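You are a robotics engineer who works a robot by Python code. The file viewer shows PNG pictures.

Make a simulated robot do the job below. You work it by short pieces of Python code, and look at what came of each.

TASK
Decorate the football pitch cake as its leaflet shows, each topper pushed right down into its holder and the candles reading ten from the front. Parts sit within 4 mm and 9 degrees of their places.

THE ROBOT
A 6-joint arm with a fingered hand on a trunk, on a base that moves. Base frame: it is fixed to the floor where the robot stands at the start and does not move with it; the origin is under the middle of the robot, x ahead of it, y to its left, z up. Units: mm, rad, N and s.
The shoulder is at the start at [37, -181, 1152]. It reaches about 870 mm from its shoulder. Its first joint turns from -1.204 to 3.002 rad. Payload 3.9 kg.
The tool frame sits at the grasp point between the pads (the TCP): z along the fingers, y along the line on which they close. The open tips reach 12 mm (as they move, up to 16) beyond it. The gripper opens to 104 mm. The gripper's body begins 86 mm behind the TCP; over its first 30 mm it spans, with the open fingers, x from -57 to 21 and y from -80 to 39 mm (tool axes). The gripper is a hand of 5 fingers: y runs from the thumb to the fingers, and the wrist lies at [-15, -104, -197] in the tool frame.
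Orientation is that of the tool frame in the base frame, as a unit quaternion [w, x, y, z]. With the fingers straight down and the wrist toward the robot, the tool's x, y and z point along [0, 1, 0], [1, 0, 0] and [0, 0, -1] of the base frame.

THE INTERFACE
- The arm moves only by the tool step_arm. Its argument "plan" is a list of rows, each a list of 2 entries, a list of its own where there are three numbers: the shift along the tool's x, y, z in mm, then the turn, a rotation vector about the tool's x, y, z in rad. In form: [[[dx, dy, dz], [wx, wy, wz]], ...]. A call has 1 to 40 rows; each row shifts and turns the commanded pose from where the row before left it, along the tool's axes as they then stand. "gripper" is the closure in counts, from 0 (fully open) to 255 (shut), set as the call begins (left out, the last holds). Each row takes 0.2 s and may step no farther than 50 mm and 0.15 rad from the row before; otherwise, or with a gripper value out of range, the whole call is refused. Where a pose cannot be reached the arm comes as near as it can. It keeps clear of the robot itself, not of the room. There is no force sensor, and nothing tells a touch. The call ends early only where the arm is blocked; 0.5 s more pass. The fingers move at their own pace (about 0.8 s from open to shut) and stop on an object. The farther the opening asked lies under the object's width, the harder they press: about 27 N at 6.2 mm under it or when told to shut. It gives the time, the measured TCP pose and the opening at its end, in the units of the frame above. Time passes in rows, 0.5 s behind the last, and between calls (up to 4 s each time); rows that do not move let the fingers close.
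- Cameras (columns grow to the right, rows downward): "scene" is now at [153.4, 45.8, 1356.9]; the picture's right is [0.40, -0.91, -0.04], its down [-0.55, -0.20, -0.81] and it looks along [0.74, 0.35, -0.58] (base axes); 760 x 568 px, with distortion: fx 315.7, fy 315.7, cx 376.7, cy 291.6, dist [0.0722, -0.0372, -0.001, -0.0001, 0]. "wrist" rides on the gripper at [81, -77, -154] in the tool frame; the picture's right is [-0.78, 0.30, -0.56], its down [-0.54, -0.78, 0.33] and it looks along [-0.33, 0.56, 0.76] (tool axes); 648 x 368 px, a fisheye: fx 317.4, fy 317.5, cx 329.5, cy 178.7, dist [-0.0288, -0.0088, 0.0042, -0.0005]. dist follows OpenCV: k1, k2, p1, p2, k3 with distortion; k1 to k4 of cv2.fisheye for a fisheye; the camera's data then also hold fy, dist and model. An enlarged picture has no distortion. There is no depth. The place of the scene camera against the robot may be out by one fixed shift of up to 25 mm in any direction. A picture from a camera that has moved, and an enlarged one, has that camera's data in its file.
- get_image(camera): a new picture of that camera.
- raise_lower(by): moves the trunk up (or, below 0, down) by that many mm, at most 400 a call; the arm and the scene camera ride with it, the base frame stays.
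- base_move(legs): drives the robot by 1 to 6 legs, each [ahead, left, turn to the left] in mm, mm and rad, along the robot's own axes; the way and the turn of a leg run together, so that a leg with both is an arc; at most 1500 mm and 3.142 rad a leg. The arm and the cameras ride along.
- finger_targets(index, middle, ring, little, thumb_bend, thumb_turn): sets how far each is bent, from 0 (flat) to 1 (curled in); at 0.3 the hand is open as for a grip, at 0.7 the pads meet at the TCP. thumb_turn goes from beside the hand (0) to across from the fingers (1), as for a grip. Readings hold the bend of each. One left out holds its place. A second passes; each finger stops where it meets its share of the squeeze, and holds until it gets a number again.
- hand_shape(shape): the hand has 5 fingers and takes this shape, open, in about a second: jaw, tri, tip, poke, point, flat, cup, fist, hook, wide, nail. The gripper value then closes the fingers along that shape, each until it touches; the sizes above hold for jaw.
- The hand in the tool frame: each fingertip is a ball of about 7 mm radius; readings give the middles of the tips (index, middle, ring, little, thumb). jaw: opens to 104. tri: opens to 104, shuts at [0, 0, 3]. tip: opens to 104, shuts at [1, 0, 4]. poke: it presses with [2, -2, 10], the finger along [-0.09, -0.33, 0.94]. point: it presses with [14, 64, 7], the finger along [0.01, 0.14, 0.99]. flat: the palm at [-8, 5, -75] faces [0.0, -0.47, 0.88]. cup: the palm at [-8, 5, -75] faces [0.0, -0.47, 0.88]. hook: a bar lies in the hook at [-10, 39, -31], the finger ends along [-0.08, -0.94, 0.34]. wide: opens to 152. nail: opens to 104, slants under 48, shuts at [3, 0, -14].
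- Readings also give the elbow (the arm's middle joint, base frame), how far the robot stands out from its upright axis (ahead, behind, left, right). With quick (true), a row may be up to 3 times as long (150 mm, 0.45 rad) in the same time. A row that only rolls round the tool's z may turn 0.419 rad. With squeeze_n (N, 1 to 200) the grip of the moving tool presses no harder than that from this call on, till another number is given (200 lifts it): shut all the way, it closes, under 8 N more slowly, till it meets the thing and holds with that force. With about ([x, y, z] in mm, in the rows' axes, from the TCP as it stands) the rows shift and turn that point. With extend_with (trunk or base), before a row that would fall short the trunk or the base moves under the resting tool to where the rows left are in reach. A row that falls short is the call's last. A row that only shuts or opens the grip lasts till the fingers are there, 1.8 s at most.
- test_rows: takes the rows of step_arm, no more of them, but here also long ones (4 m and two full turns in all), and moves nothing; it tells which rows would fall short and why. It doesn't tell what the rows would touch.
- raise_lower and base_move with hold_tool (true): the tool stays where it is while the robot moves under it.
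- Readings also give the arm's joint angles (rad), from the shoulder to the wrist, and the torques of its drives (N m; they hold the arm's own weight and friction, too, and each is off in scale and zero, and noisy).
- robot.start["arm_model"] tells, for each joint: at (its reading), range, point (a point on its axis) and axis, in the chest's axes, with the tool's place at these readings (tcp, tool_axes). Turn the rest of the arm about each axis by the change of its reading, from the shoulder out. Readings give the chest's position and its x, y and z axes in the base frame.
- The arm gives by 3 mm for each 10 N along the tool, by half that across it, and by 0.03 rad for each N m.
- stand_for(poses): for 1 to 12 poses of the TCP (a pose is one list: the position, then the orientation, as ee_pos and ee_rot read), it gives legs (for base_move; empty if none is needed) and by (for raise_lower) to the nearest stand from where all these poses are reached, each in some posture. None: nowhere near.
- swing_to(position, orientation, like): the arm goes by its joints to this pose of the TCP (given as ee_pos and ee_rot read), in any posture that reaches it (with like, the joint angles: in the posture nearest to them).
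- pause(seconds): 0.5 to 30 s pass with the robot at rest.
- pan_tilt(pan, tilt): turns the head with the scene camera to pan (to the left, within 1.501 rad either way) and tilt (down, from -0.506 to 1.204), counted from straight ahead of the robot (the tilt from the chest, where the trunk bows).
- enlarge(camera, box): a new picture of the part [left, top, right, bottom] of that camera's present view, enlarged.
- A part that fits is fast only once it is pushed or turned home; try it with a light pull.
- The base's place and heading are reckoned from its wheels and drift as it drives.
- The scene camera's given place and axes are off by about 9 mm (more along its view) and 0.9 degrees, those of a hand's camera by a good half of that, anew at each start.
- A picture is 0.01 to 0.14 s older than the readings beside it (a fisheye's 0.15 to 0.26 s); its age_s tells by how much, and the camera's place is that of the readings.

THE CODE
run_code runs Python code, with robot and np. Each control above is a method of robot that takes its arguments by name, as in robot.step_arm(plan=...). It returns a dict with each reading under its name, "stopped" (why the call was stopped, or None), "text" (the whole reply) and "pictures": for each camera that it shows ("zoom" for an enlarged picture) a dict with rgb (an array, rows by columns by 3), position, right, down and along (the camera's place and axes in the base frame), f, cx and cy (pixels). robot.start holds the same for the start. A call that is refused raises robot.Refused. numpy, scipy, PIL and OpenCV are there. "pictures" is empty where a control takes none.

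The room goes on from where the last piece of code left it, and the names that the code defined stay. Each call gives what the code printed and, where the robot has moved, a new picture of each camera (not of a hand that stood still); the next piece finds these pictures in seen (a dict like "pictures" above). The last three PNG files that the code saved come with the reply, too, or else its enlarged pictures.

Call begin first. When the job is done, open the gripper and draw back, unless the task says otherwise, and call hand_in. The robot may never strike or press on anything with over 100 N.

Request:
begin()

```text
The code runs in /workdir/runs/start0.
time: 0.0
ee_pos: [490.3, -271.6, 1063.8]
ee_rot: [-0.001, 0.708, 0.707, 0.001]
opening: 103.4
shape: jaw
bend: [0.3, 0.3, 0.3, 0.3, 0.3, 0.97]
fingertips: [[6.0, 58.2, 2.3], [-11.0, 59.0, 3.8], [-28.1, 59.2, -0.5], [-43.4, 56.9, -19.0], [-0.1, -59.8, 2.3]]
joint angles: [-0.086, 2.571, 0.0, 2.276, 1.431, -0.377, 1.276]
joint torques: [9.75, 5.37, -1.34, -4.22, -0.66, 0.09, -0.13]
elbow: [118.8, -359.4, 1420.2]
trunk travel left (down, up): [-260.0, 198.0]
robot x, y, heading: [-7.0, 1.5, 0.002]
stands out: [566.0, 284.0, 284.0, 439.0]
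chest position: [-1.4, -2.9, 1154.9]
chest axes: [[0.9945, 0.0003, -0.1044], [0.0, 1.0, 0.0029], [0.1044, -0.0029, 0.9945]]
head pan, tilt: [0.415, 0.524]
at 0 s; pictures: scene, wrist
```

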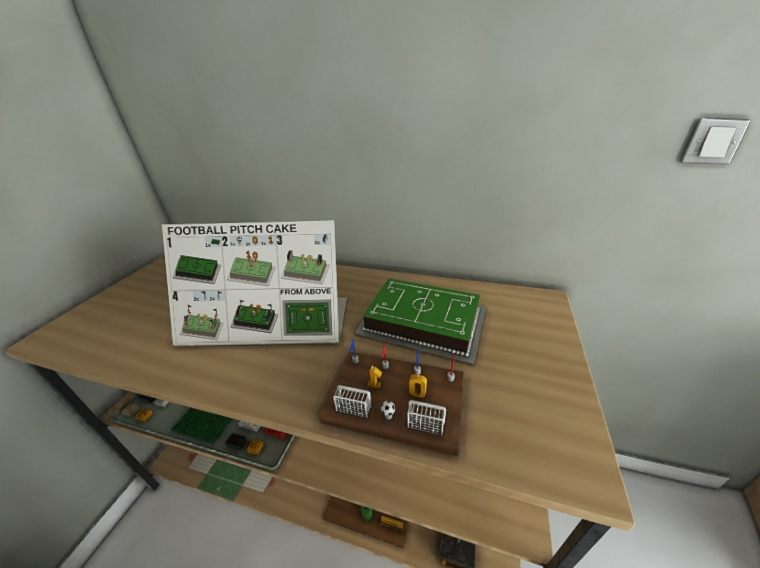

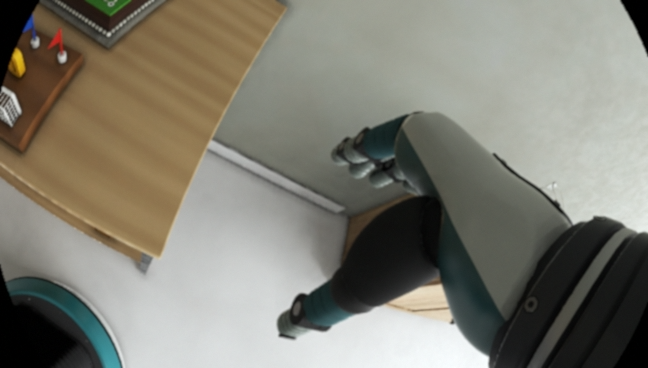

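```python
import json
print({k:(v if k not in('pictures',) else '...') for k,v in robot.start.items()})
from PIL import Image
def save(rgb,name,scale=1):
    im=Image.fromarray(np.asarray(rgb).astype(np.uint8))
    if scale!=1: im=im.resize((int(im.width*scale),int(im.height*scale)),Image.LANCZOS)
    im.save(name)
r=robot.enlarge(camera='scene',box=[155,210,350,355]); save(r['pictures']['zoom']['rgb'],'leaf.png')
print(r['text']); print({k:v for k,v in r['pictures']['zoom'].items() if k!='rgb'})
r=robot.enlarge(camera='scene',box=[345,265,500,370]); save(r['pictures']['zoom']['rgb'],'cake.png')
r=robot.enlarge(camera='scene',box=[310,330,480,460]); save(r['pictures']['zoom']['rgb'],'board.png')
```

```text
{'stopped': None, 'text': 'time: 0.0\nee_pos: [490.3, -271.6, 1063.8]\nee_rot: [-0.001, 0.708, 0.707, 0.001]\nopening: 103.4\nshape: jaw\nbend: [0.3, 0.3, 0.3, 0.3, 0.3, 0.97]\nfingertips: [[6.0, 58.2, 2.3], [-11.0, 59.0, 3.8], [-28.1, 59.2, -0.5], [-43.4, 56.9, -19.0], [-0.1, -59.8, 2.3]]\njoint angles: [-0.086, 2.571, 0.0, 2.276, 1.431, -0.377, 1.276]\njoint torques: [9.75, 5.37, -1.34, -4.22, -0.66, 0.09, -0.13]\nelbow: [118.8, -359.4, 1420.2]\ntrunk travel left (down, up): [-260.0, 198.0]\nrobot x, y, heading: [-7.0, 1.5, 0.002]\nstands out: [566.0, 284.0, 284.0, 439.0]\nchest position: [-1.4, -2.9, 1154.9]\nchest axes: [[0.9945, 0.0003, -0.1044], [0.0, 1.0, 0.0029], [0.1044, -0.0029, 0.9945]]\nhead pan, tilt: [0.415, 0.524]', 'time': 0.0, 'ee_pos': [490.3, -271.6, 1063.8], 'ee_rot': [-0.001, 0.708, 0.707, 0.001], 'opening': 103.4, 'shape': 'jaw', 'bend': [0.3, 0.3, 0.3, 0.3, 0.3, 0.97], 'fingertips': [[6.0, 58.2, 2.3], [-11.0, 59.0, 3.8], [-28.1, 59.2, -0.5], [-43.4, 56.9, -19.0], [-0.1, -59.8, 2.3]], 'joint angles': [-0.086, 2.571, 0.0, 2.276, 1.431, -0.377, 1.276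], 'joint torques': [9.75, 5.37, -1.34, -4.22, -0.66, 0.09, -0.13], 'elbow': [118.8, -359.4, 1420.2], 'trunk travel left (down, up)': [-260.0, 198.0], 'robot x, y, heading': [-7.0, 1.5, 0.002], 'stands out': [566.0, 284.0, 284.0, 439.0], 'chest position': [-1.4, -2.9, 1154.9], 'chest axes': [[0.9945, 0.0003, -0.1044], [0.0, 1.0, 0.0029], [0.1044, -0.0029, 0.9945]], 'head pan, tilt': [0.415, 0.524], 'pictures': '...', 'arm_model': {'at': [-0.085, 2.57, 0.0, 2.27643, 1.4303, -0.37647, 1.27549], 'range': [[-1.15192, 2.96706], [-0.40143, 2.56563], [0.0, 0.0], [0.03491, 2.51327], [-2.86234, 2.86234], [-2.00713, 2.00713], [-3.00197, 3.00197]], 'point': [[38.5, -108.3, 1.3], [38.5, -178.0, 1.5], [45.5, -231.4, 84.8], [91.5, -356.2, 276.9], [181.6, -334.6, 235.3], [371.7, -280.5, 150.4], [409.2, -280.7, 110.2]], 'axis': [[-0.0003, -1.0, 0.0029], [-0.9965, 0.0005, 0.0837], [0.0, 0.0, 0.0], [0.0456, 0.8426, 0.5366], [0.7129, 0.3489, -0.6083], [0.6993, -0.2882, 0.6542], [0.6824, -0.0034, -0.731]], 'slides': [False, False, False, False, False, False, False], 'tcp': [496.3, -266.4, -34.9], 'tool_axes': [[0.0002, 1.0, -0.0045], [0.9945, 0.0003, 0.1051], [0.1051, -0.0044, -0.9945]]}}
3.94 times; it has an f, cx and cy of its own
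{'position': array([ 153.4,   45.8, 1356.9]), 'right': array([ 0.402 , -0.9146, -0.0448]), 'down': array([-0.5459, -0.2   , -0.8136]), 'along': array([ 0.7352,  0.3515, -0.5796]), 'f': 1243.2, 'cx': 857.6, 'cy': 319.2, 'age_s': 0.111}
at 0 s; pictures: leaf.png, cake.png, board.png
```

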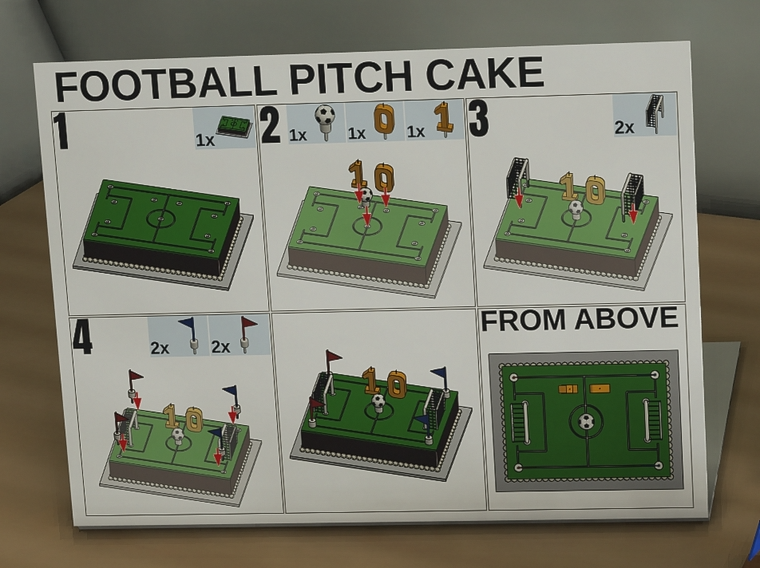

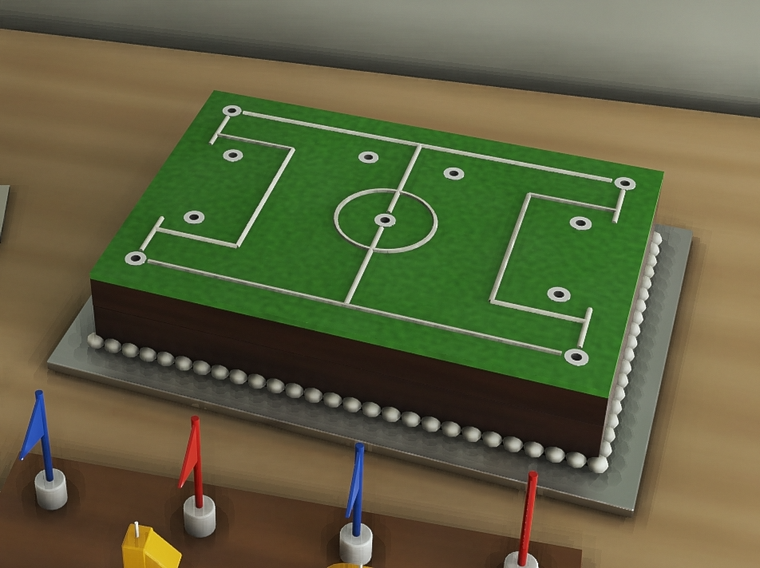

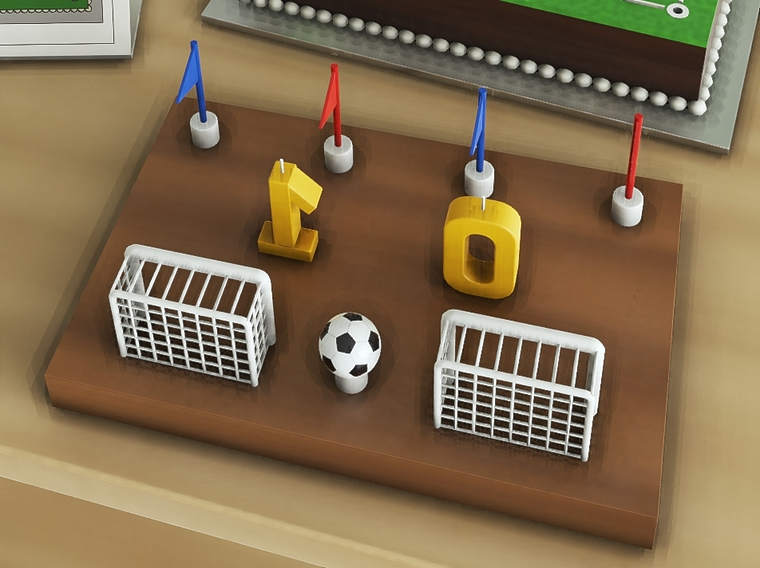

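```python
r=robot.enlarge(camera='scene',box=[275,283,340,345]); save(r['pictures']['zoom']['rgb'],'a.png')
r=robot.enlarge(camera='scene',box=[222,288,285,342]); save(r['pictures']['zoom']['rgb'],'b.png')
r=robot.enlarge(camera='scene',box=[168,288,231,345]); save(r['pictures']['zoom']['rgb'],'c.png')
```

```text
at 0 s; pictures: a.png, b.png, c.png
```

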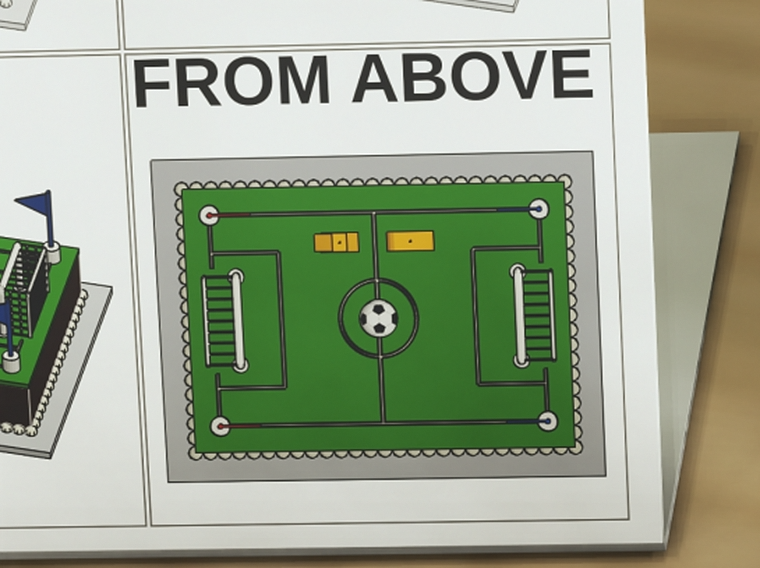

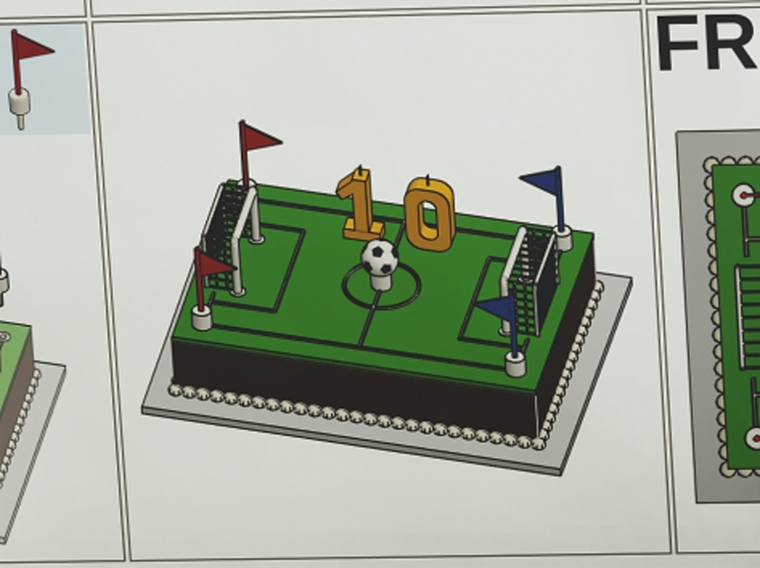

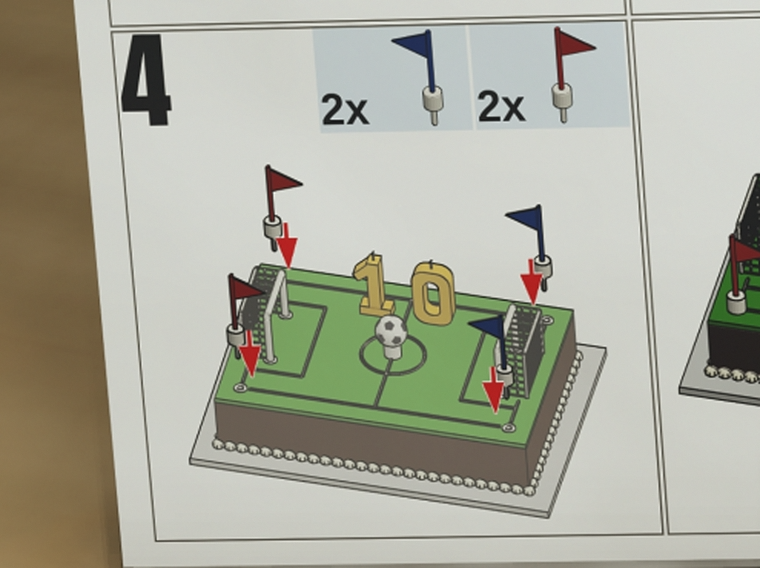

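```python
r=robot.enlarge(camera='scene',box=[218,230,282,290]); save(r['pictures']['zoom']['rgb'],'a.png')
r=robot.enlarge(camera='scene',box=[274,230,338,290]); save(r['pictures']['zoom']['rgb'],'b.png')
r=robot.enlarge(camera='scene',box=[90,380,490,568]); save(r['pictures']['zoom']['rgb'],'c.png')
```

```text
at 0 s; pictures: a.png, b.png, c.png
```

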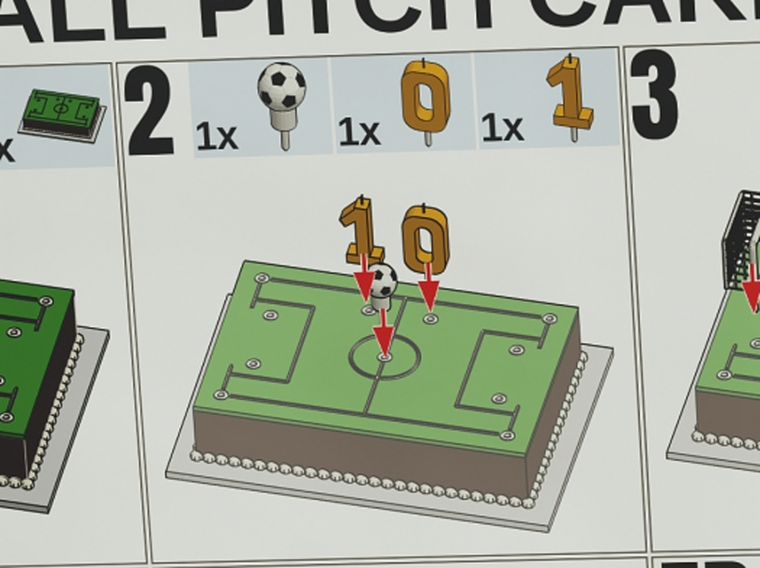

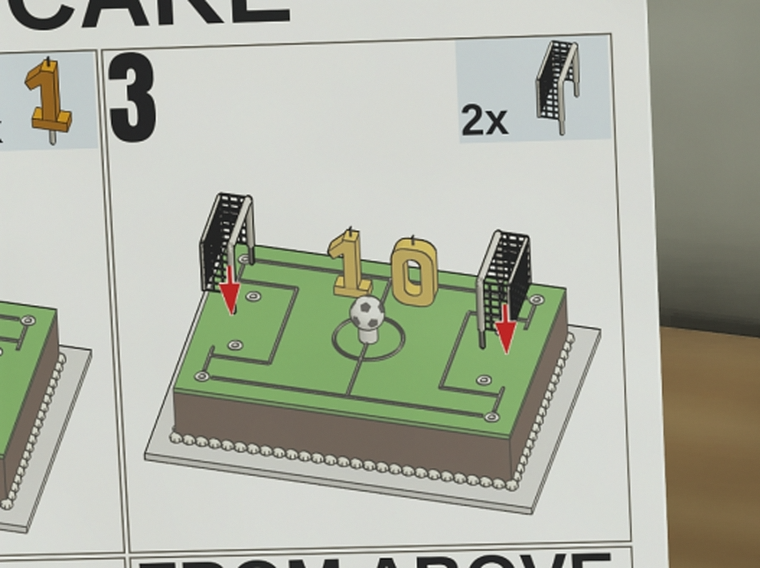

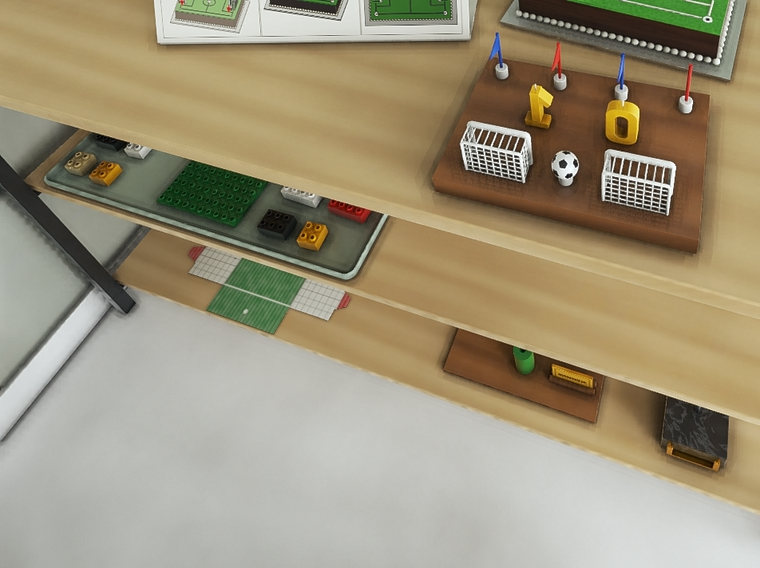

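```python
import time, cv2
from scipy.spatial.transform import Rotation as Rot
np.set_printoptions(precision=2,suppress=True,linewidth=160)
P0=robot.start['pictures']
for c in P0: print(c,{k:v for k,v in P0[c].items() if k!='rgb'})
def camR(p): return np.array([p['right'],p['down'],p['along']],float).T
def norm_xy(p,uv):
    uv=np.array(uv,float).reshape(-1,1,2)
    K=np.array([[p['f'],0,p['cx']],[0,p.get('fy',p['f']),p['cy']],[0,0,1]])
    d=p.get('dist')
    if d is None: return ((uv.reshape(-1,2)-[p['cx'],p['cy']])/[K[0,0],K[1,1]])
    if len(d)==4: return cv2.fisheye.undistortPoints(uv,K,np.array(d,float)).reshape(-1,2)
    return cv2.undistortPoints(uv,K,np.array(d,float)).reshape(-1,2)
def ray(p,uv):
    n=norm_xy(p,uv)[0]; d=camR(p)@np.array([n[0],n[1],1]); return np.array(p['position'],float),d/np.linalg.norm(d)
def tri(rays):
    A=np.zeros((3,3));b=np.zeros(3)
    for o,d in rays:
        M=np.eye(3)-np.outer(d,d);A+=M;b+=M@o
    X=np.linalg.solve(A,b)
    return X,[float(np.linalg.norm(np.cross(X-o,d))) for o,d in rays]
def onz(p,uv,z):
    o,d=ray(p,uv);return o+d*(z-o[2])/d[2]
print(tri([ray(P0['scene'],(476,364)),ray(P0['wrist'],(108,48))]))
print(tri([ray(P0['scene'],(451,376)),ray(P0['wrist'],(62,57))]))
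print(tri([ray(P0['scene'],(634,525)),ray(P0['wrist'],(160,255))]))
print(tri([ray(P0['scene'],(567,291)),ray(P0['wrist'],(286,6))]))
```

```text
scene {'position': array([ 153.4,   45.8, 1356.9]), 'right': array([ 0.4 , -0.91, -0.04]), 'down': array([-0.55, -0.2 , -0.81]), 'along': array([ 0.74,  0.35, -0.58]), 'f': 315.7, 'cx': 376.7, 'cy': 291.6, 'fy': 315.7, 'dist': array([ 0.07, -0.04, -0.  , -0.  ,  0.  ]), 'model': 'radial', 'age_s': 0.111}
wrist {'position': array([ 412. , -191.3, 1219.7]), 'right': array([ 0.3 , -0.78,  0.56]), 'down': array([-0.78, -0.54, -0.33]), 'along': array([ 0.56, -0.33, -0.76]), 'f': 317.4, 'cx': 329.5, 'cy': 178.7, 'fy': 317.5, 'dist': array([-0.03, -0.01,  0.  , -0.  ]), 'model': 'fisheye', 'age_s': 0.203}
(array([669.22,  61.32, 814.9 ]), [2.4543890430408326, 2.454389043040713])
(array([599.35, 101.52, 833.67]), [1.455831453163642, 1.4558314531636047])
(array([ 467.06, -195.05,  791.6 ]), [2.4420333208608045, 2.4420333208607263])
(array([1013.58, -120.28,  825.15]), [2.28278395860788, 2.282783958608067])
at 0 s; pictures: none, as the robot has not moved
```

```python
p=P0['scene']
for n,uv,z in [('cakeFL',(363,316),860),('cakeFR',(470,343),860),('cakeBR',(480,293),860),('cakeBL',(389,278),860),('boardFL',(320,413),825),('boardFR',(459,447),825),('boardBR',(465,371),825),('boardBL',(349,352),825),('tableFR',(634,525),805),('tableFL',(5,351),805),('tableBR',(567,291),805),('leafBR',(340,344),805),('leafBL',(173,347),805),('ball',(388,417),825)]:
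    print(n,onz(p,uv,z))
r=robot.pan_tilt(pan=0.3,tilt=0.72); print(r['text'])
```

```text
cakeFL [677.5  337.27 860.  ]
cakeFR [678.09  80.64 860.  ]
cakeBR [871.    90.22 860.  ]
cakeBL [857.73 340.94 860.  ]
boardFL [428.63 310.07 825.  ]
boardFR [463.32  56.74 825.  ]
boardBR [628.77  77.92 825.  ]
boardBL [586.99 332.04 825.  ]
tableFR [ 457.82 -190.92  805.  ]
tableFL [ 295.98 1152.91  805.  ]
tableBR [1041.7  -126.15  805.  ]
leafBR [618.96 376.12 805.  ]
leafBL [463.28 759.27 805.  ]
ball [468.85 187.62 825.  ]
time: 1.1
ee_pos: [490.1, -271.7, 1063.4]
ee_rot: [-0.001, 0.708, 0.707, 0.0]
opening: 103.4
shape: jaw
bend: [0.3, 0.3, 0.3, 0.3, 0.3, 0.97]
fingertips: [[6.0, 58.2, 2.3], [-11.0, 59.0, 3.8], [-28.1, 59.2, -0.5], [-43.4, 56.9, -19.0], [-0.1, -59.8, 2.3]]
joint angles: [-0.086, 2.569, 0.0, 2.276, 1.433, -0.377, 1.272]
joint torques: [9.51, 5.41, -1.08, -4.51, -0.61, 0.08, -0.15]
elbow: [118.2, -363.4, 1416.2]
trunk travel left (down, up): [-260.0, 198.0]
robot x, y, heading: [-7.0, 1.5, 0.002]
stands out: [566.0, 284.0, 284.0, 439.0]
chest position: [-1.4, -2.9, 1154.9]
chest axes: [[0.9945, 0.0003, -0.1044], [0.0, 1.0, 0.0029], [0.1044, -0.0028, 0.9945]]
head pan, tilt: [0.3, 0.721]
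at 1 s; pictures: scene, wrist
```

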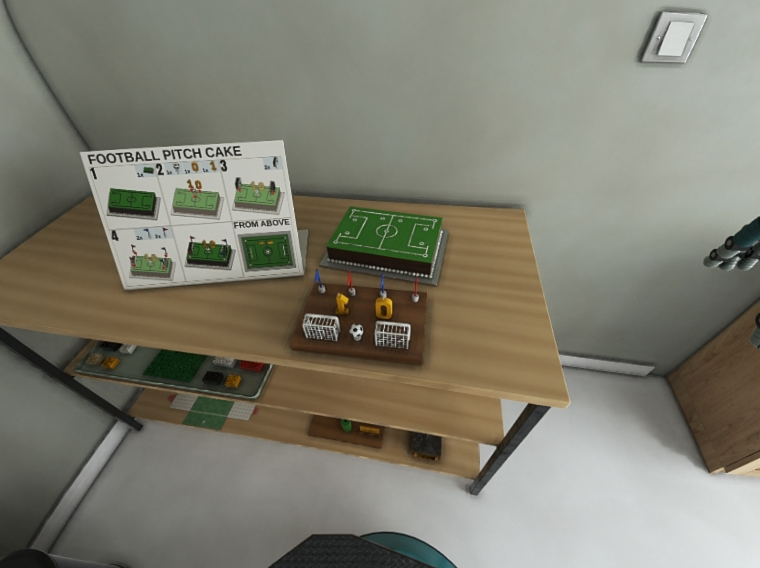

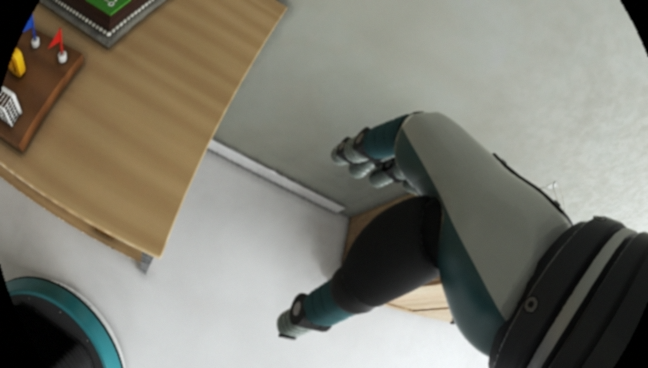

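```python
def Rtool(psi_deg,pitch=0,roll=0):
    R0=np.array([[0,1,0],[1,0,0],[0,0,-1]],float).T
    return Rot.from_euler('z',psi_deg,degrees=True).as_matrix()@R0@Rot.from_euler('xy',[pitch,roll],degrees=True).as_matrix()
def quat(R):
    q=Rot.from_matrix(R).as_quat(); return [float(q[3]),float(q[0]),float(q[1]),float(q[2])]
def Rq(q): return Rot.from_quat([q[1],q[2],q[3],q[0]]).as_matrix()
def pose(p,psi,**k): return [float(x) for x in p]+quat(Rtool(psi,**k))
sets={'cake0':[pose((850,325,870),0),pose((855,105,870),0),pose((850,325,930),0),pose((695,100,870),0)],
'all':[pose((850,325,870),0),pose((855,105,870),0),pose((850,325,930),0),pose((695,100,870),0),pose((480,270,860),97),pose((480,270,860),-83),pose((480,110,860),97),pose((480,110,860),-83),pose((570,310,835),97),pose((570,310,835),-83),pose((600,100,835),97),pose((600,100,835),-83)],
'c90':[pose((830,235,890),90),pose((540,240,850),-83)],
'cm90':[pose((830,235,890),-90),pose((540,240,850),97)]}
for k,v in sets.items():
    try: print(k,robot.stand_for(poses=v)['text'])
    except Exception as e: print(k,e)
r=robot.pan_tilt(pan=1.3,tilt=0.9)
```

```text
cake0 legs: [[150.0, 225.0, 0.0], [0.0, 0.0, 0.524]]
by: 0.0
all legs: None
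by: None
c90 legs: [[75.0, 150.0, 0.0], [0.0, 0.0, 1.047]]
by: -100.0
cm90 legs: None
by: None
at 3 s; pictures: scene, wrist
```

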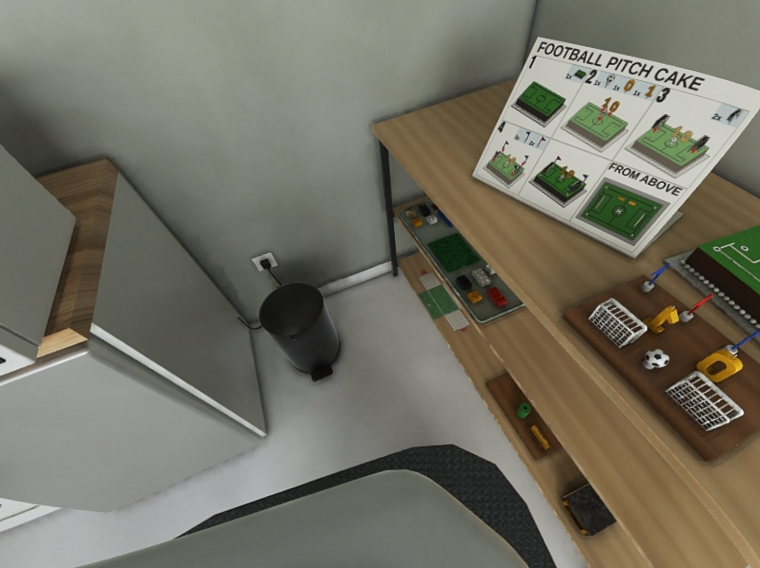

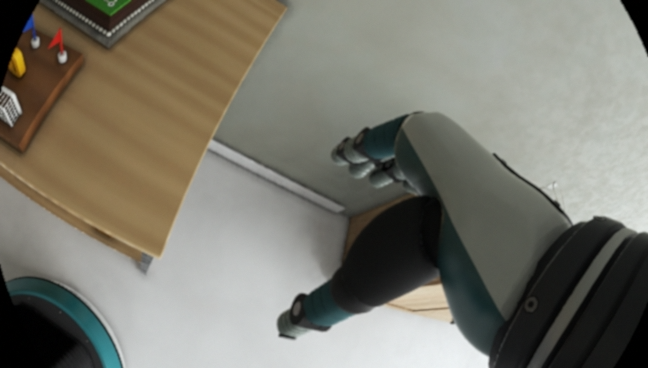

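```python
p=seen['scene']
for n,uv,z in [('bin pedal',(322,378),0),('cab corner',(266,434),100),('cab corner',(266,434),0),('table leg',(396,276),0),('cab front',(110,512),100),('table FL',(373,124),805),('table edge',(655,568),805),('table edge',(520,335),805)]:
    print(n,onz(p,uv,z))
AM=robot.start['arm_model']
at=np.array(AM['at']);rng=np.array(AM['range']);pts=np.array(AM['point']);axs=np.array(AM['axis'])
tcp0=np.array(AM['tcp']);TA=np.array(AM['tool_axes']).T
U,_,Vt=np.linalg.svd(TA);TA=U@Vt
JI=[0,1,3,4,5,6]
def rod(a,t):
    a=a/np.linalg.norm(a);K=np.array([[0,-a[2],a[1]],[a[2],0,-a[0]],[-a[1],a[0],0]]);return np.eye(3)+np.sin(t)*K+(1-np.cos(t))*K@K
def fk(q,jac=False):
    R=np.eye(3);t=np.zeros(3);A=[];Pp=[]
    for i in JI:
        A.append(R@axs[i]);Pp.append(R@pts[i]+t)
        Ri=rod(axs[i],q[i]-at[i]);ti=pts[i]-Ri@pts[i]
        t=R@ti+t;R=R@Ri
    p=R@tcp0+t;Rt=R@TA
    if jac:
        J=np.array([np.r_[np.cross(a,p-pp),a*200] for a,pp in zip(A,Pp)]).T
        return p,Rt,J,Pp
    return p,Rt
def ik(p,R,q0,it=60):
    q=np.array(q0,float)
    for k in range(it):
        pp,RR,J,_=fk(q,True)
        e=np.r_[p-pp,Rot.from_matrix(R@RR.T).as_rotvec()*200]
        if np.linalg.norm(e)<0.2:break
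        dq=J.T@np.linalg.solve(J@J.T+np.eye(6)*100,e)
        m=np.abs(dq).max()
        if m>0.4:dq*=0.4/m
        q[JI]+=dq;q=np.clip(q,rng[:,0],rng[:,1])
    return q,np.linalg.norm(e)
print(fk(at))
s=robot.start
C0=np.array(s['chest position']);CA0=np.array(s['chest axes']).T
print(C0+CA0@tcp0)
```

```text
bin pedal [-156.14  716.36    0.  ]
cab corner [-375.64  521.95  100.  ]
cab corner [-411.5   557.09    0.  ]
table leg [ 330.38 1162.26    0.  ]
cab front [-906.64  431.93  100.  ]
table FL [ 295.06 1169.82  805.  ]
table edge [314.74  -9.63 805.  ]
table edge [331.47 306.27 805.  ]
(array([ 496.3, -266.4,  -34.9]), array([[ 0.  ,  0.99,  0.11],
       [ 1.  ,  0.  , -0.  ],
       [-0.  ,  0.11, -0.99]]))
[ 488.53 -269.05 1067.61]
at 3 s; pictures: none, as the robot has not moved
```

```python
r=robot.pan_tilt(pan=0.3,tilt=0.72)
r=robot.raise_lower(by=-100); print(r['text'])
```

```text
time: 6.3
ee_pos: [489.5, -271.9, 965.7]
ee_rot: [-0.001, 0.708, 0.707, 0.001]
opening: 103.4
shape: jaw
bend: [0.3, 0.3, 0.3, 0.3, 0.3, 0.97]
fingertips: [[6.0, 58.2, 2.3], [-11.0, 59.0, 3.8], [-28.1, 59.2, -0.5], [-43.4, 56.9, -19.0], [-0.1, -59.8, 2.3]]
joint angles: [0.176, 2.475, 0.0, 2.377, 1.464, -0.494, 1.222]
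joint torques: [7.52, 6.02, -1.17, -4.81, -0.85, 0.28, 0.0]
elbow: [115.5, -384.9, 1301.3]
trunk travel left (down, up): [-160.0, 298.0]
robot x, y, heading: [-7.0, 1.5, 0.002]
stands out: [565.0, 284.0, 284.0, 467.0]
chest position: [31.3, -3.4, 1049.4]
chest axes: [[0.9731, 0.0006, -0.2306], [0.0, 1.0, 0.0027], [0.2306, -0.0027, 0.973]]
head pan, tilt: [0.3, 0.721]
at 6 s; pictures: scene, wrist
```

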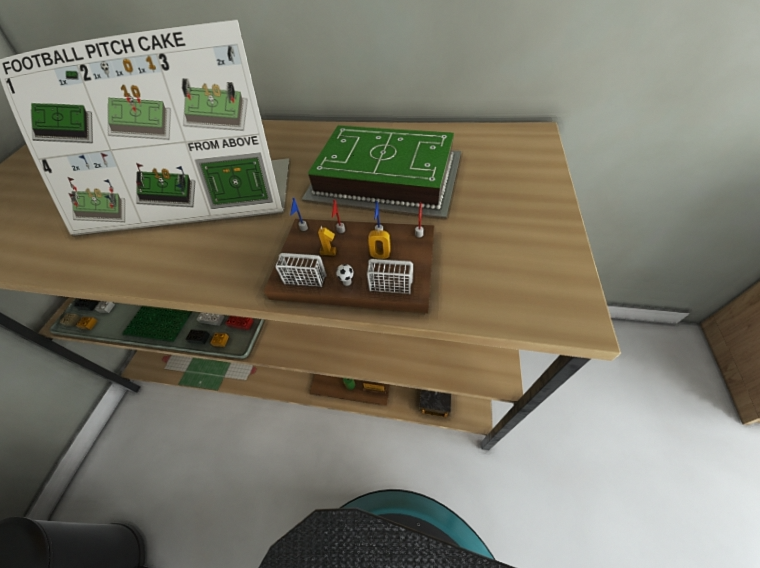

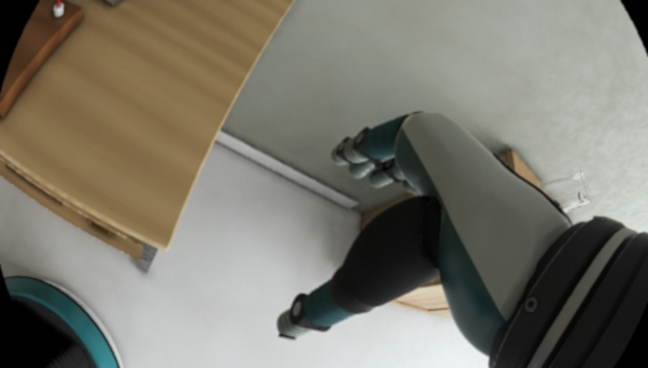

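```python
chest_levels={0:(np.array([-1.4,-2.9,1154.9])-[-7,1.5,0],np.array([[0.9945,0.0003,-0.1044],[0,1,0.0029],[0.1044,-0.0029,0.9945]]).T),
-100:(np.array([31.3,-3.4,1049.4])-[-7,1.5,0],np.array([[0.9731,0.0006,-0.2306],[0,1,0.0027],[0.2306,-0.0027,0.973]]).T)}
def chest_for(bx,by,h,lev):
    Rz=Rot.from_euler('z',h,degrees=True).as_matrix();c,A=chest_levels[lev]
    return Rz@c+[bx,by,0],Rz@A
def yawrange(C,A,p,q0=at):
    # find start
    best=None
    for s in (20,0,40,60,-20):
        q,e=ik(A.T@(p-C),A.T@Rtool(s),q0)
        if e<1: best=(s,q);break
    if best is None: return None
    out=[]
    for sg in(-1,1):
        psi,q=best
        while abs(psi)<200:
            q2,e=ik(A.T@(p-C),A.T@Rtool(psi+sg*10),q,25)
            if e>1:break
            psi+=sg*10;q=q2
        out.append(psi)
    return tuple(out)
PT={'cBL':(850,325,875),'cBR':(855,105,875),'c1':(830,235,900),'cFL':(695,325,875),'g1':(480,270,860),'g2':(490,110,860),'f1':(570,310,835),'f4':(600,100,835),'one':(535,245,850)}
t=time.time()
for lev in(0,-100):
  for bx,by,h in[(95,330,0),(95,330,20),(95,250,30),(100,200,45),(90,400,10),(110,150,60)]:
    C,A=chest_for(bx,by,h,lev)
    print(lev,bx,by,h,{k:yawrange(C,A,np.array(v,float)) for k,v in PT.items()})
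print(time.time()-t)
```

```text
0 95 330 0 {'cBL': None, 'cBR': None, 'c1': None, 'cFL': None, 'g1': None, 'g2': (0, 60), 'f1': None, 'f4': (60, 80), 'one': None}
0 95 330 20 {'cBL': None, 'cBR': (10, 40), 'c1': None, 'cFL': None, 'g1': None, 'g2': None, 'f1': (30, 50), 'f4': (-70, -20), 'one': (30, 80)}
0 95 250 30 {'cBL': None, 'cBR': (-30, 20), 'c1': (20, 80), 'cFL': None, 'g1': None, 'g2': None, 'f1': (40, 60), 'f4': (-50, -20), 'one': (40, 90)}
0 100 200 45 {'cBL': (10, 80), 'cBR': (-100, 0), 'c1': (-30, 50), 'cFL': (10, 70), 'g1': None, 'g2': None, 'f1': (10, 100), 'f4': None, 'one': None}
0 90 400 10 {'cBL': None, 'cBR': None, 'c1': None, 'cFL': None, 'g1': (60, 80), 'g2': None, 'f1': None, 'f4': (-60, 40), 'one': (-10, 70)}
0 110 150 60 {'cBL': (-40, 60), 'cBR': None, 'c1': (-110, -10), 'cFL': (-30, 30), 'g1': None, 'g2': None, 'f1': (40, 40), 'f4': None, 'one': None}
-100 95 330 0 {'cBL': None, 'cBR': None, 'c1': None, 'cFL': None, 'g1': None, 'g2': None, 'f1': None, 'f4': (-10, 40), 'one': None}
-100 95 330 20 {'cBL': None, 'cBR': (-20, 10), 'c1': (20, 80), 'cFL': (50, 80), 'g1': None, 'g2': None, 'f1': (60, 70), 'f4': None, 'one': None}
-100 95 250 30 {'cBL': None, 'cBR': (-40, 40), 'c1': (20, 20), 'cFL': (40, 50), 'g1': None, 'g2': None, 'f1': None, 'f4': None, 'one': None}
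-100 100 200 45 {'cBL': (0, 50), 'cBR': None, 'c1': (-40, 70), 'cFL': (0, 80), 'g1': None, 'g2': None, 'f1': None, 'f4': None, 'one': None}
-100 90 400 10 {'cBL': None, 'cBR': (0, 50), 'c1': None, 'cFL': None, 'g1': None, 'g2': None, 'f1': (20, 60), 'f4': None, 'one': None}
-100 110 150 60 {'cBL': (-60, 40), 'cBR': None, 'c1': None, 'cFL': (-40, 10), 'g1': None, 'g2': None, 'f1': None, 'f4': None, 'one': None}
16.7109317779541
at 6 s; pictures: none, as the robot has not moved
```

```python
print(pts,axs,rng)
def ik(p,R,q0,it=60,lim=True):
    q=np.array(q0,float)
    for k in range(it):
        pp,RR,J,_=fk(q,True)
        e=np.r_[p-pp,Rot.from_matrix(R@RR.T).as_rotvec()*200]
        if np.linalg.norm(e)<0.2:break
        dq=J.T@np.linalg.solve(J@J.T+np.eye(6)*(4+np.linalg.norm(e)*5),e)
        m=np.abs(dq).max()
        if m>0.5:dq*=0.5/m
        q[JI]+=dq
        if lim:q=np.clip(q,rng[:,0],rng[:,1])
    return q,np.linalg.norm(e)
def wrap(q):
    mid=rng.mean(1);return (q-mid+np.pi)%(2*np.pi)-np.pi+mid
RS=np.random.RandomState(0)
def allik(p,R,n=40):
    S=[]
    for i in range(n):
        q0=RS.uniform(rng[:,0],rng[:,1]);q,e=ik(p,R,q0,50,False)
        if e<0.5:
            q=wrap(q)
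            if not any(np.abs(q-s).max()<0.05 for s in S):S.append(q)
    return S
def margin(q): return np.minimum(q-rng[:,0],rng[:,1]-q)[JI].min()
C,A=chest_for(95,280,20,-100)
for k in('g1','cBL'):
  for psi in(-90,-45,0,45,90):
    S=allik(A.T@(np.array(PT[k])-C),A.T@Rtool(psi),25)
    print(k,psi)
    for q in S:
        if margin(q)>-0.5:print('   ',q[JI],round(margin(q),2),'elbow',C+A@fk(q,True)[3][2])
```

```text
[[  38.5 -108.3    1.3]
 [  38.5 -178.     1.5]
 [  45.5 -231.4   84.8]
 [  91.5 -356.2  276.9]
 [ 181.6 -334.6  235.3]
 [ 371.7 -280.5  150.4]
 [ 409.2 -280.7  110.2]] [[-0.   -1.    0.  ]
 [-1.    0.    0.08]
 [ 0.    0.    0.  ]
 [ 0.05  0.84  0.54]
 [ 0.71  0.35 -0.61]
 [ 0.7  -0.29  0.65]
 [ 0.68 -0.   -0.73]] [[-1.15  2.97]
 [-0.4   2.57]
 [ 0.    0.  ]
 [ 0.03  2.51]
 [-2.86  2.86]
 [-2.01  2.01]
 [-3.    3.  ]]
g1 -90
g1 -45
g1 0
    [ 0.41 -0.76  2.91  2.17  1.97  2.44] -0.39 elbow [217.35 373.52 811.32]
g1 45
    [-0.11  2.2   2.83  0.49 -0.72  1.65] -0.32 elbow [ 407.97  -84.53 1216.36]
    [ 0.69  0.65  2.54 -2.09  2.01 -2.73] -0.03 elbow [432.8   -5.1  819.03]
g1 90
    [ 0.61  0.61  2.67  1.5  -1.94  0.04] -0.16 elbow [413.55   0.92 799.41]
    [-0.12  2.2   2.35 -0.66  0.36  2.14] 0.16 elbow [ 410.19  -84.84 1213.67]
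    [ 0.67  0.65  2.26 -1.72  1.88  2.8 ] 0.12 elbow [427.31  -7.31 815.49]
    [-0.1   2.91  2.31 -2.2  -0.5  -2.16] -0.34 elbow [ 381.61  107.7  1335.5 ]
cBL -90
cBL -45
    [ 1.41 -0.19  0.8  -0.7  -1.73  1.1 ] 0.21 elbow [500.63 299.73 945.3 ]
    [ 1.38 -0.01  1.1   2.53  1.88 -2.3 ] 0.13 elbow [523.21 244.46 933.21]
cBL 0
    [ 1.25 -0.11  1.22 -0.3  -1.63  0.31] 0.3 elbow [495.67 268.39 895.49]
    [ 1.25  0.16  1.3   3.09  1.69 -2.93] -0.22 elbow [523.18 183.78 895.06]
cBL 45
    [ 1.31  0.3   1.03 -2.62  1.57  2.63] 0.24 elbow [537.91 143.47 919.28]
    [-0.72  2.84  1.28  0.57  0.46  1.96] -0.28 elbow [ 520.2   136.77 1201.65]
    [ 1.3   0.07  1.22  0.32 -1.69 -0.35] 0.32 elbow [521.86 217.02 908.01]
cBL 90
    [ 1.68  0.14  0.48  0.66 -1.73 -1.19] 0.28 elbow [ 553.87  203.37 1030.16]
    [-1.28  2.85  0.14  0.63  1.47  1.57] -0.28 elbow [ 560.61  153.64 1030.9 ]
    [-1.13  2.84  0.45  0.6   1.33  1.48] -0.28 elbow [ 558.73  151.09 1079.6 ]
at 6 s; pictures: none, as the robot has not moved
```

```python
axn=axs/np.maximum(np.linalg.norm(axs,axis=1,keepdims=True),1e-9)
def skew(a): return np.array([[0,-a[2],a[1]],[a[2],0,-a[0]],[-a[1],a[0],0]])
KK={i:(skew(axn[i]),skew(axn[i])@skew(axn[i])) for i in JI}
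def fkb(Q):
    n=len(Q);R=np.tile(np.eye(3),(n,1,1));t=np.zeros((n,3));A=[];Pp=[]
    for i in JI:
        A.append(R@axn[i]);Pp.append(R@pts[i]+t)
        d=(Q[:,i]-at[i])[:,None,None];Ri=np.eye(3)+np.sin(d)*KK[i][0]+(1-np.cos(d))*KK[i][1]
        ti=pts[i]-Ri@pts[i];t=np.einsum('nij,nj->ni',R,ti)+t;R=R@Ri
    p=R@tcp0+t
    J=np.stack([np.concatenate([np.cross(a,p-pp),a*200],1) for a,pp in zip(A,Pp)],2)
    return p,R@TA,J,Pp
def ikb(P,R,Q0,it=30):
    Q=Q0.copy()
    for k in range(it+1):
        p,RR,J,Pp=fkb(Q)
        e=np.concatenate([P-p,Rot.from_matrix(R@RR.transpose(0,2,1)).as_rotvec()*200],1);en=np.linalg.norm(e,axis=1)
        if k==it:break
        M=J@J.transpose(0,2,1)+np.eye(6)*(2+en*5)[:,None,None]
        dq=(J.transpose(0,2,1)@np.linalg.solve(M,e[:,:,None]))[:,:,0]
        dq*=np.minimum(1,0.5/np.maximum(np.abs(dq).max(1),1e-9))[:,None]
        Q[:,JI]+=dq
    return Q,en,J,Pp
def marg(Q): return np.minimum(Q-rng[:,0],rng[:,1]-Q)[:,JI].min(1)
def scan(C,A,PTs,psis,seed):
    # continuation in yaw from index of seed yaw
    keys=list(PTs);P=(np.array([PTs[k] for k in keys],float)-C)@A
    n=len(keys);res={}
    i0=int(np.argmin(np.abs(np.array(psis)-seed[0])))
    Q0,en,J,Pp=ikb(P,np.tile(A.T@Rtool(psis[i0]),(n,1,1)),np.tile(seed[1],(n,1)),30)
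    for order in(range(i0,len(psis)),range(i0,-1,-1)):
        Q=Q0.copy()
        for i in order:
            Q2,en,J,Pp=ikb(P,np.tile(A.T@Rtool(psis[i]),(n,1,1)),Q,10)
            ok=en<1;Q[ok]=Q2[ok]
            res[psis[i]]=(ok&(marg(Q2)>0.02),Q2,np.linalg.svd(J,compute_uv=False)[:,-1])
    return keys,res
psis=list(range(-135,181,15))
def show(bx,by,h,lev,PTs=None):
    C,A=chest_for(bx,by,h,lev)
    keys,res=scan(C,A,PTs or PT,psis,(h,np.array([0,2.3,0,1.9,1.2,-0.4,1.3])))
    print('stand',bx,by,h,lev)
    for j,k in enumerate(keys):
        print('  %4s'%k,''.join(('#' if res[s][2][j]>25 else '+') if res[s][0][j] else ('|' if s%90==0 else '.') for s in psis))
print('      ',''.join('|' if s%90==0 else '.' for s in psis),psis[0])
t=time.time()
for st in[(100,200,45,0),(100,300,45,0),(100,200,60,0),(100,100,75,0),(100,200,75,0),(100,0,90,0),(100,200,60,-100),(100,400,30,0)]: show(*st)
print(time.time()-t)
```

```text
...|.....|.....|.....| -135
stand 100 200 45 0
   cBL ...|.....|#+.##|.....|
   cBR ...#######...###.....|
    c1 ...|...#####+..|.....|
   cFL ...|.....|####+|.###.|
    g1 ...|.....|.....|.....|
    g2 ...|.....|.....|.....|
    f1 ...|.....|#####+...##|
    f4 ...|.....|.....|.....+
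   one ...|.....|.....|..+#.|
stand 100 300 45 0
   cBL ...|...#####...|.....|
   cBR ..#####..|....++.....|
    c1 ...|#####+...+###....|
   cFL ...|....##+....|###..|
    g1 ...|.....|.....|.....+
    g2 ...|.....|.....|.....|
    f1 ...|....##.....|..+##|
    f4 ...|.....|.....|.....|
   one ...|.....|.....|.....+
stand 100 200 60 0
   cBL ...#.#######+####+...|
   cBR .###.....|.....|+....|
    c1 .######..|.....|+#...|
   cFL ...|.####+.....|..##.|
    g1 ...|.....|.....|.....|
    g2 ...|.....|.....|.....|
    f1 ...|.....#.....|....##
    f4 ...|.....|.....|.....|
   one ...|.....|.....|.....|
stand 100 100 75 0
   cBL ...|.####|.....++....|
   cBR ...|.....|.....|.....|
    c1 .+###+...|.....|..+..|
   cFL ...|####+|.....|...+#|
    g1 ...|.....|.....|.....|
    g2 ...|.....|.....|.....|
    f1 ...|.....|.....|.....+
    f4 ...|.....|.....|.....|
   one ...|.....|.....|.....|
stand 100 200 75 0
   cBL ..####...|.....|.+...|
   cBR ...|.....|.....|+....|
    c1 ...|.....|.....|.....|
   cFL +..|.....|.....|.....|
    g1 ...|.....|.....|.....|
    g2 ...|.....|.....|.....|
    f1 ...|.....|.....|.....|
    f4 ...|.....|.....|.....|
   one ...|.....|.....|.....|
stand 100 0 90 0
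   cBL ...|.###.|.....|+....|
   cBR ...|.....|.....|.+...|
    c1 ...|.....|.....|.....|
   cFL ...|##+..|.....|....+|
    g1 ...|.....|.....|.....|
    g2 ...|.....|.....|.....|
    f1 ...|.....|.....|.....|
    f4 ...|.....|.....|.....|
   one ...|.....|.....|.....|
stand 100 200 60 -100
   cBL ...######+.....+#....|
   cBR ##.|.....|.....|.....|
    c1 ######...|.....|.+...|
   cFL ...#####.|.....|...+.|
    g1 ...|.....|.....|.....|
    g2 ...|.....|.....|.....|
    f1 ...|.....|.....|.....|
    f4 ...|.....|.....|.....|
   one ...|.....|.....|.....|
stand 100 400 30 0
   cBL ...|.....#++##.|.....|
   cBR ...|######+....|.....|
    c1 ...|..#####+...|.....|
   cFL ...|...######+.|.....|
    g1 ...|.....|.....|....+|
    g2 ...|.....|.....|.....|
    f1 ...|..####.....|+##..|
    f4 ...|.....|.....|....+|
   one ...|.....|.....|...+#|
1.5202765464782715
at 6 s; pictures: none, as the robot has not moved
```

```python
def rec_level(lev,r):
    chest_levels[lev]=(np.array(r['chest position'])-[r['robot x, y, heading'][0],r['robot x, y, heading'][1],0],np.array(r['chest axes']).T)
    print(lev,r['chest position'],r['chest axes'][0],r['ee_pos'],r['joint angles'],r['trunk travel left (down, up)'],r['stopped'])
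r=robot.raise_lower(by=200); rec_level(100,r)
r=robot.raise_lower(by=90); rec_level(190,r)
```

```text
100 [-22.2, -3.5, 1255.8] [0.9996, 0.0001, -0.0272] [476.5, -272.7, 1195.3] [-0.115, 2.573, 0.0, 2.265, 1.422, -0.368, 1.283] [-360.0, 98.0] None
190 [-29.6, -3.8, 1346.6] [1.0, 0.0, -0.001] [476.4, -274.4, 1283.6] [-0.162, 2.569, 0.0, 2.251, 1.386, -0.356, 1.309] [-450.0, 8.0] None
at 11 s; pictures: scene, wrist
```

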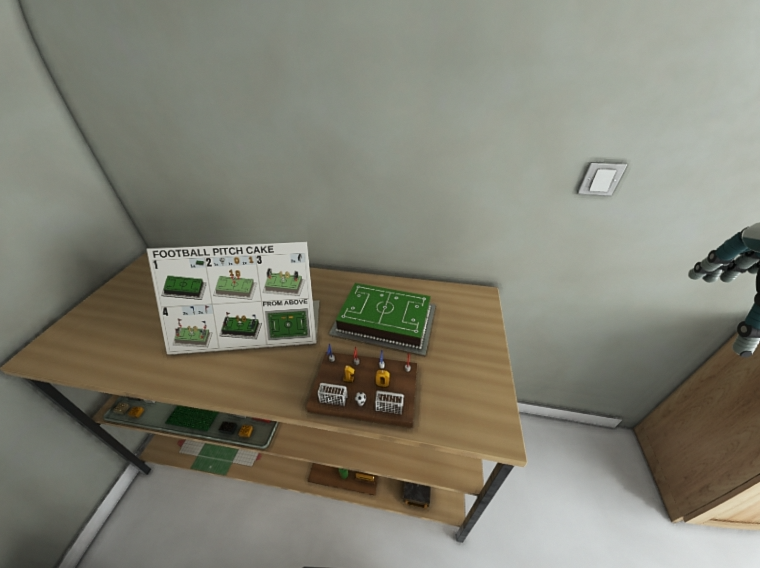

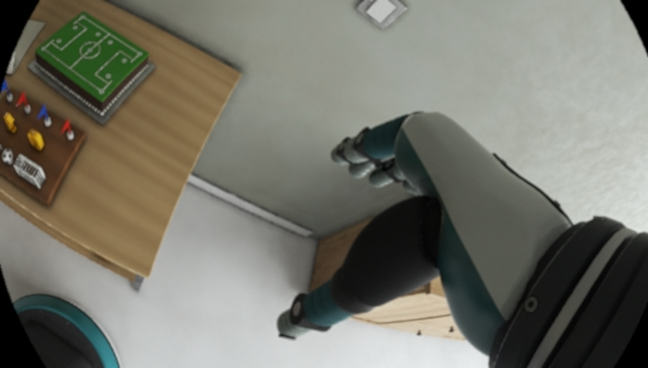

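```python
r=robot.enlarge(camera='wrist',box=[0,0,180,140]); save(r['pictures']['zoom']['rgb'],'a.png')
def allsol(C,A,Pw,Rw,ns=24):
    n=len(Pw);P=np.repeat((Pw-C)@A,ns,0);R=np.repeat(A.T@Rw,ns,0)
    Q0=RS.uniform(rng[:,0],rng[:,1],(n*ns,7))
    Q,en,J,Pp=ikb(P,R,Q0,28);Q=wrap(Q)
    ok=(en<1)&(marg(Q)>0.02)
    el=Pp[2]@A.T+C
    return Q.reshape(n,ns,7),ok.reshape(n,ns),el.reshape(n,ns,3)
psis=list(range(-150,181,30))
t=time.time()
for lev in(0,190):
    C,A=chest_for(0,0,0,lev)
    print('lev',lev,' yaw from -150 step 30; H high elbow, L low elbow above 930, B both')
    xs=[300,400,500,600,700,800];ys=[100,0,-100,-200,-300,-400,-500,-600]
    print('     ',*['%12d'%y for y in ys])
    for x in xs:
        Pw=np.array([(x,y,870) for y in ys for s in psis],float);Rw=np.array([Rtool(s) for y in ys for s in psis])
        Q,ok,el=allsol(C,A,Pw,Rw,16)
        H=(ok&(Q[:,:,1]>1.57)).any(1);L=(ok&(Q[:,:,1]<=1.57)&(el[:,:,2]>930)).any(1)
        ch=np.where(H&L,'B',np.where(H,'H',np.where(L,'L','.'))).reshape(len(ys),-1)
        print('%5d'%x,*[''.join(c) for c in ch])
print(time.time()-t)
```

```text
lev 0  yaw from -150 step 30; H high elbow, L low elbow above 930, B both
               100            0         -100         -200         -300         -400         -500         -600
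  300 ............ ............ .......H.... ........BH.. .........BHH HHB......LHH H........BHH H.......BHHH
  400 ............ ............ ............ ......HH.... ....LB.BBHH. ..HB....BHHH HHB....BBHHH HHB....B....
  500 ............ ............ ............ ............ ....HBBBB... ...HBBBBH... ..HBBBBBL... .BBBBBB.....
  600 ........L... .......LLL.. .......LLL.. ..L....LLL.. ..L...LLL... .LL.LLBL.... .LLBBBL..... ..LBBL......
  700 .....L...... ....L.LL.... ...LLLLL.... ...LLLLL.... ...LLLL..... ...LLLL..... ...LL....... ............
  800 ............ ............ ............ ............ ............ ............ ............ ............
lev 190  yaw from -150 step 30; H high elbow, L low elbow above 930, B both
               100            0         -100         -200         -300         -400         -500         -600
  300 ............ .......LL... ......LLLL.. ..LL.LLLLL.. .LLLLLLLLL.. ..LLLLBLLL.. .LLLLBLLLL.. LLLLLLLL...L
  400 ........LL.. .......LLL.. ....L.LLLL.. .LLLLLLLLL.. .LLLLLLLLL.. .LLLLLLLLL.. LLLLLLLLL..L .LLLLLL.....
  500 ........L... .......LLL.. .LLLLLLLLL.. LLLLLLLLLL.. LLLLLLLLL... .LLLLLLL.... .LLLLLL..... ..LLLL......
  600 ............ ...LL.LL.... ...LLLLL.... ..LLLLLL.... ..LL.LL..... ..LLLLL..... ...LL....... ............
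  700 ............ ............ ............ ............ ............ ............ ............ ............
  800 ............ ............ ............ ............ ............ ............ ............ ............
5.339212417602539
at 11 s; pictures: a.png
```

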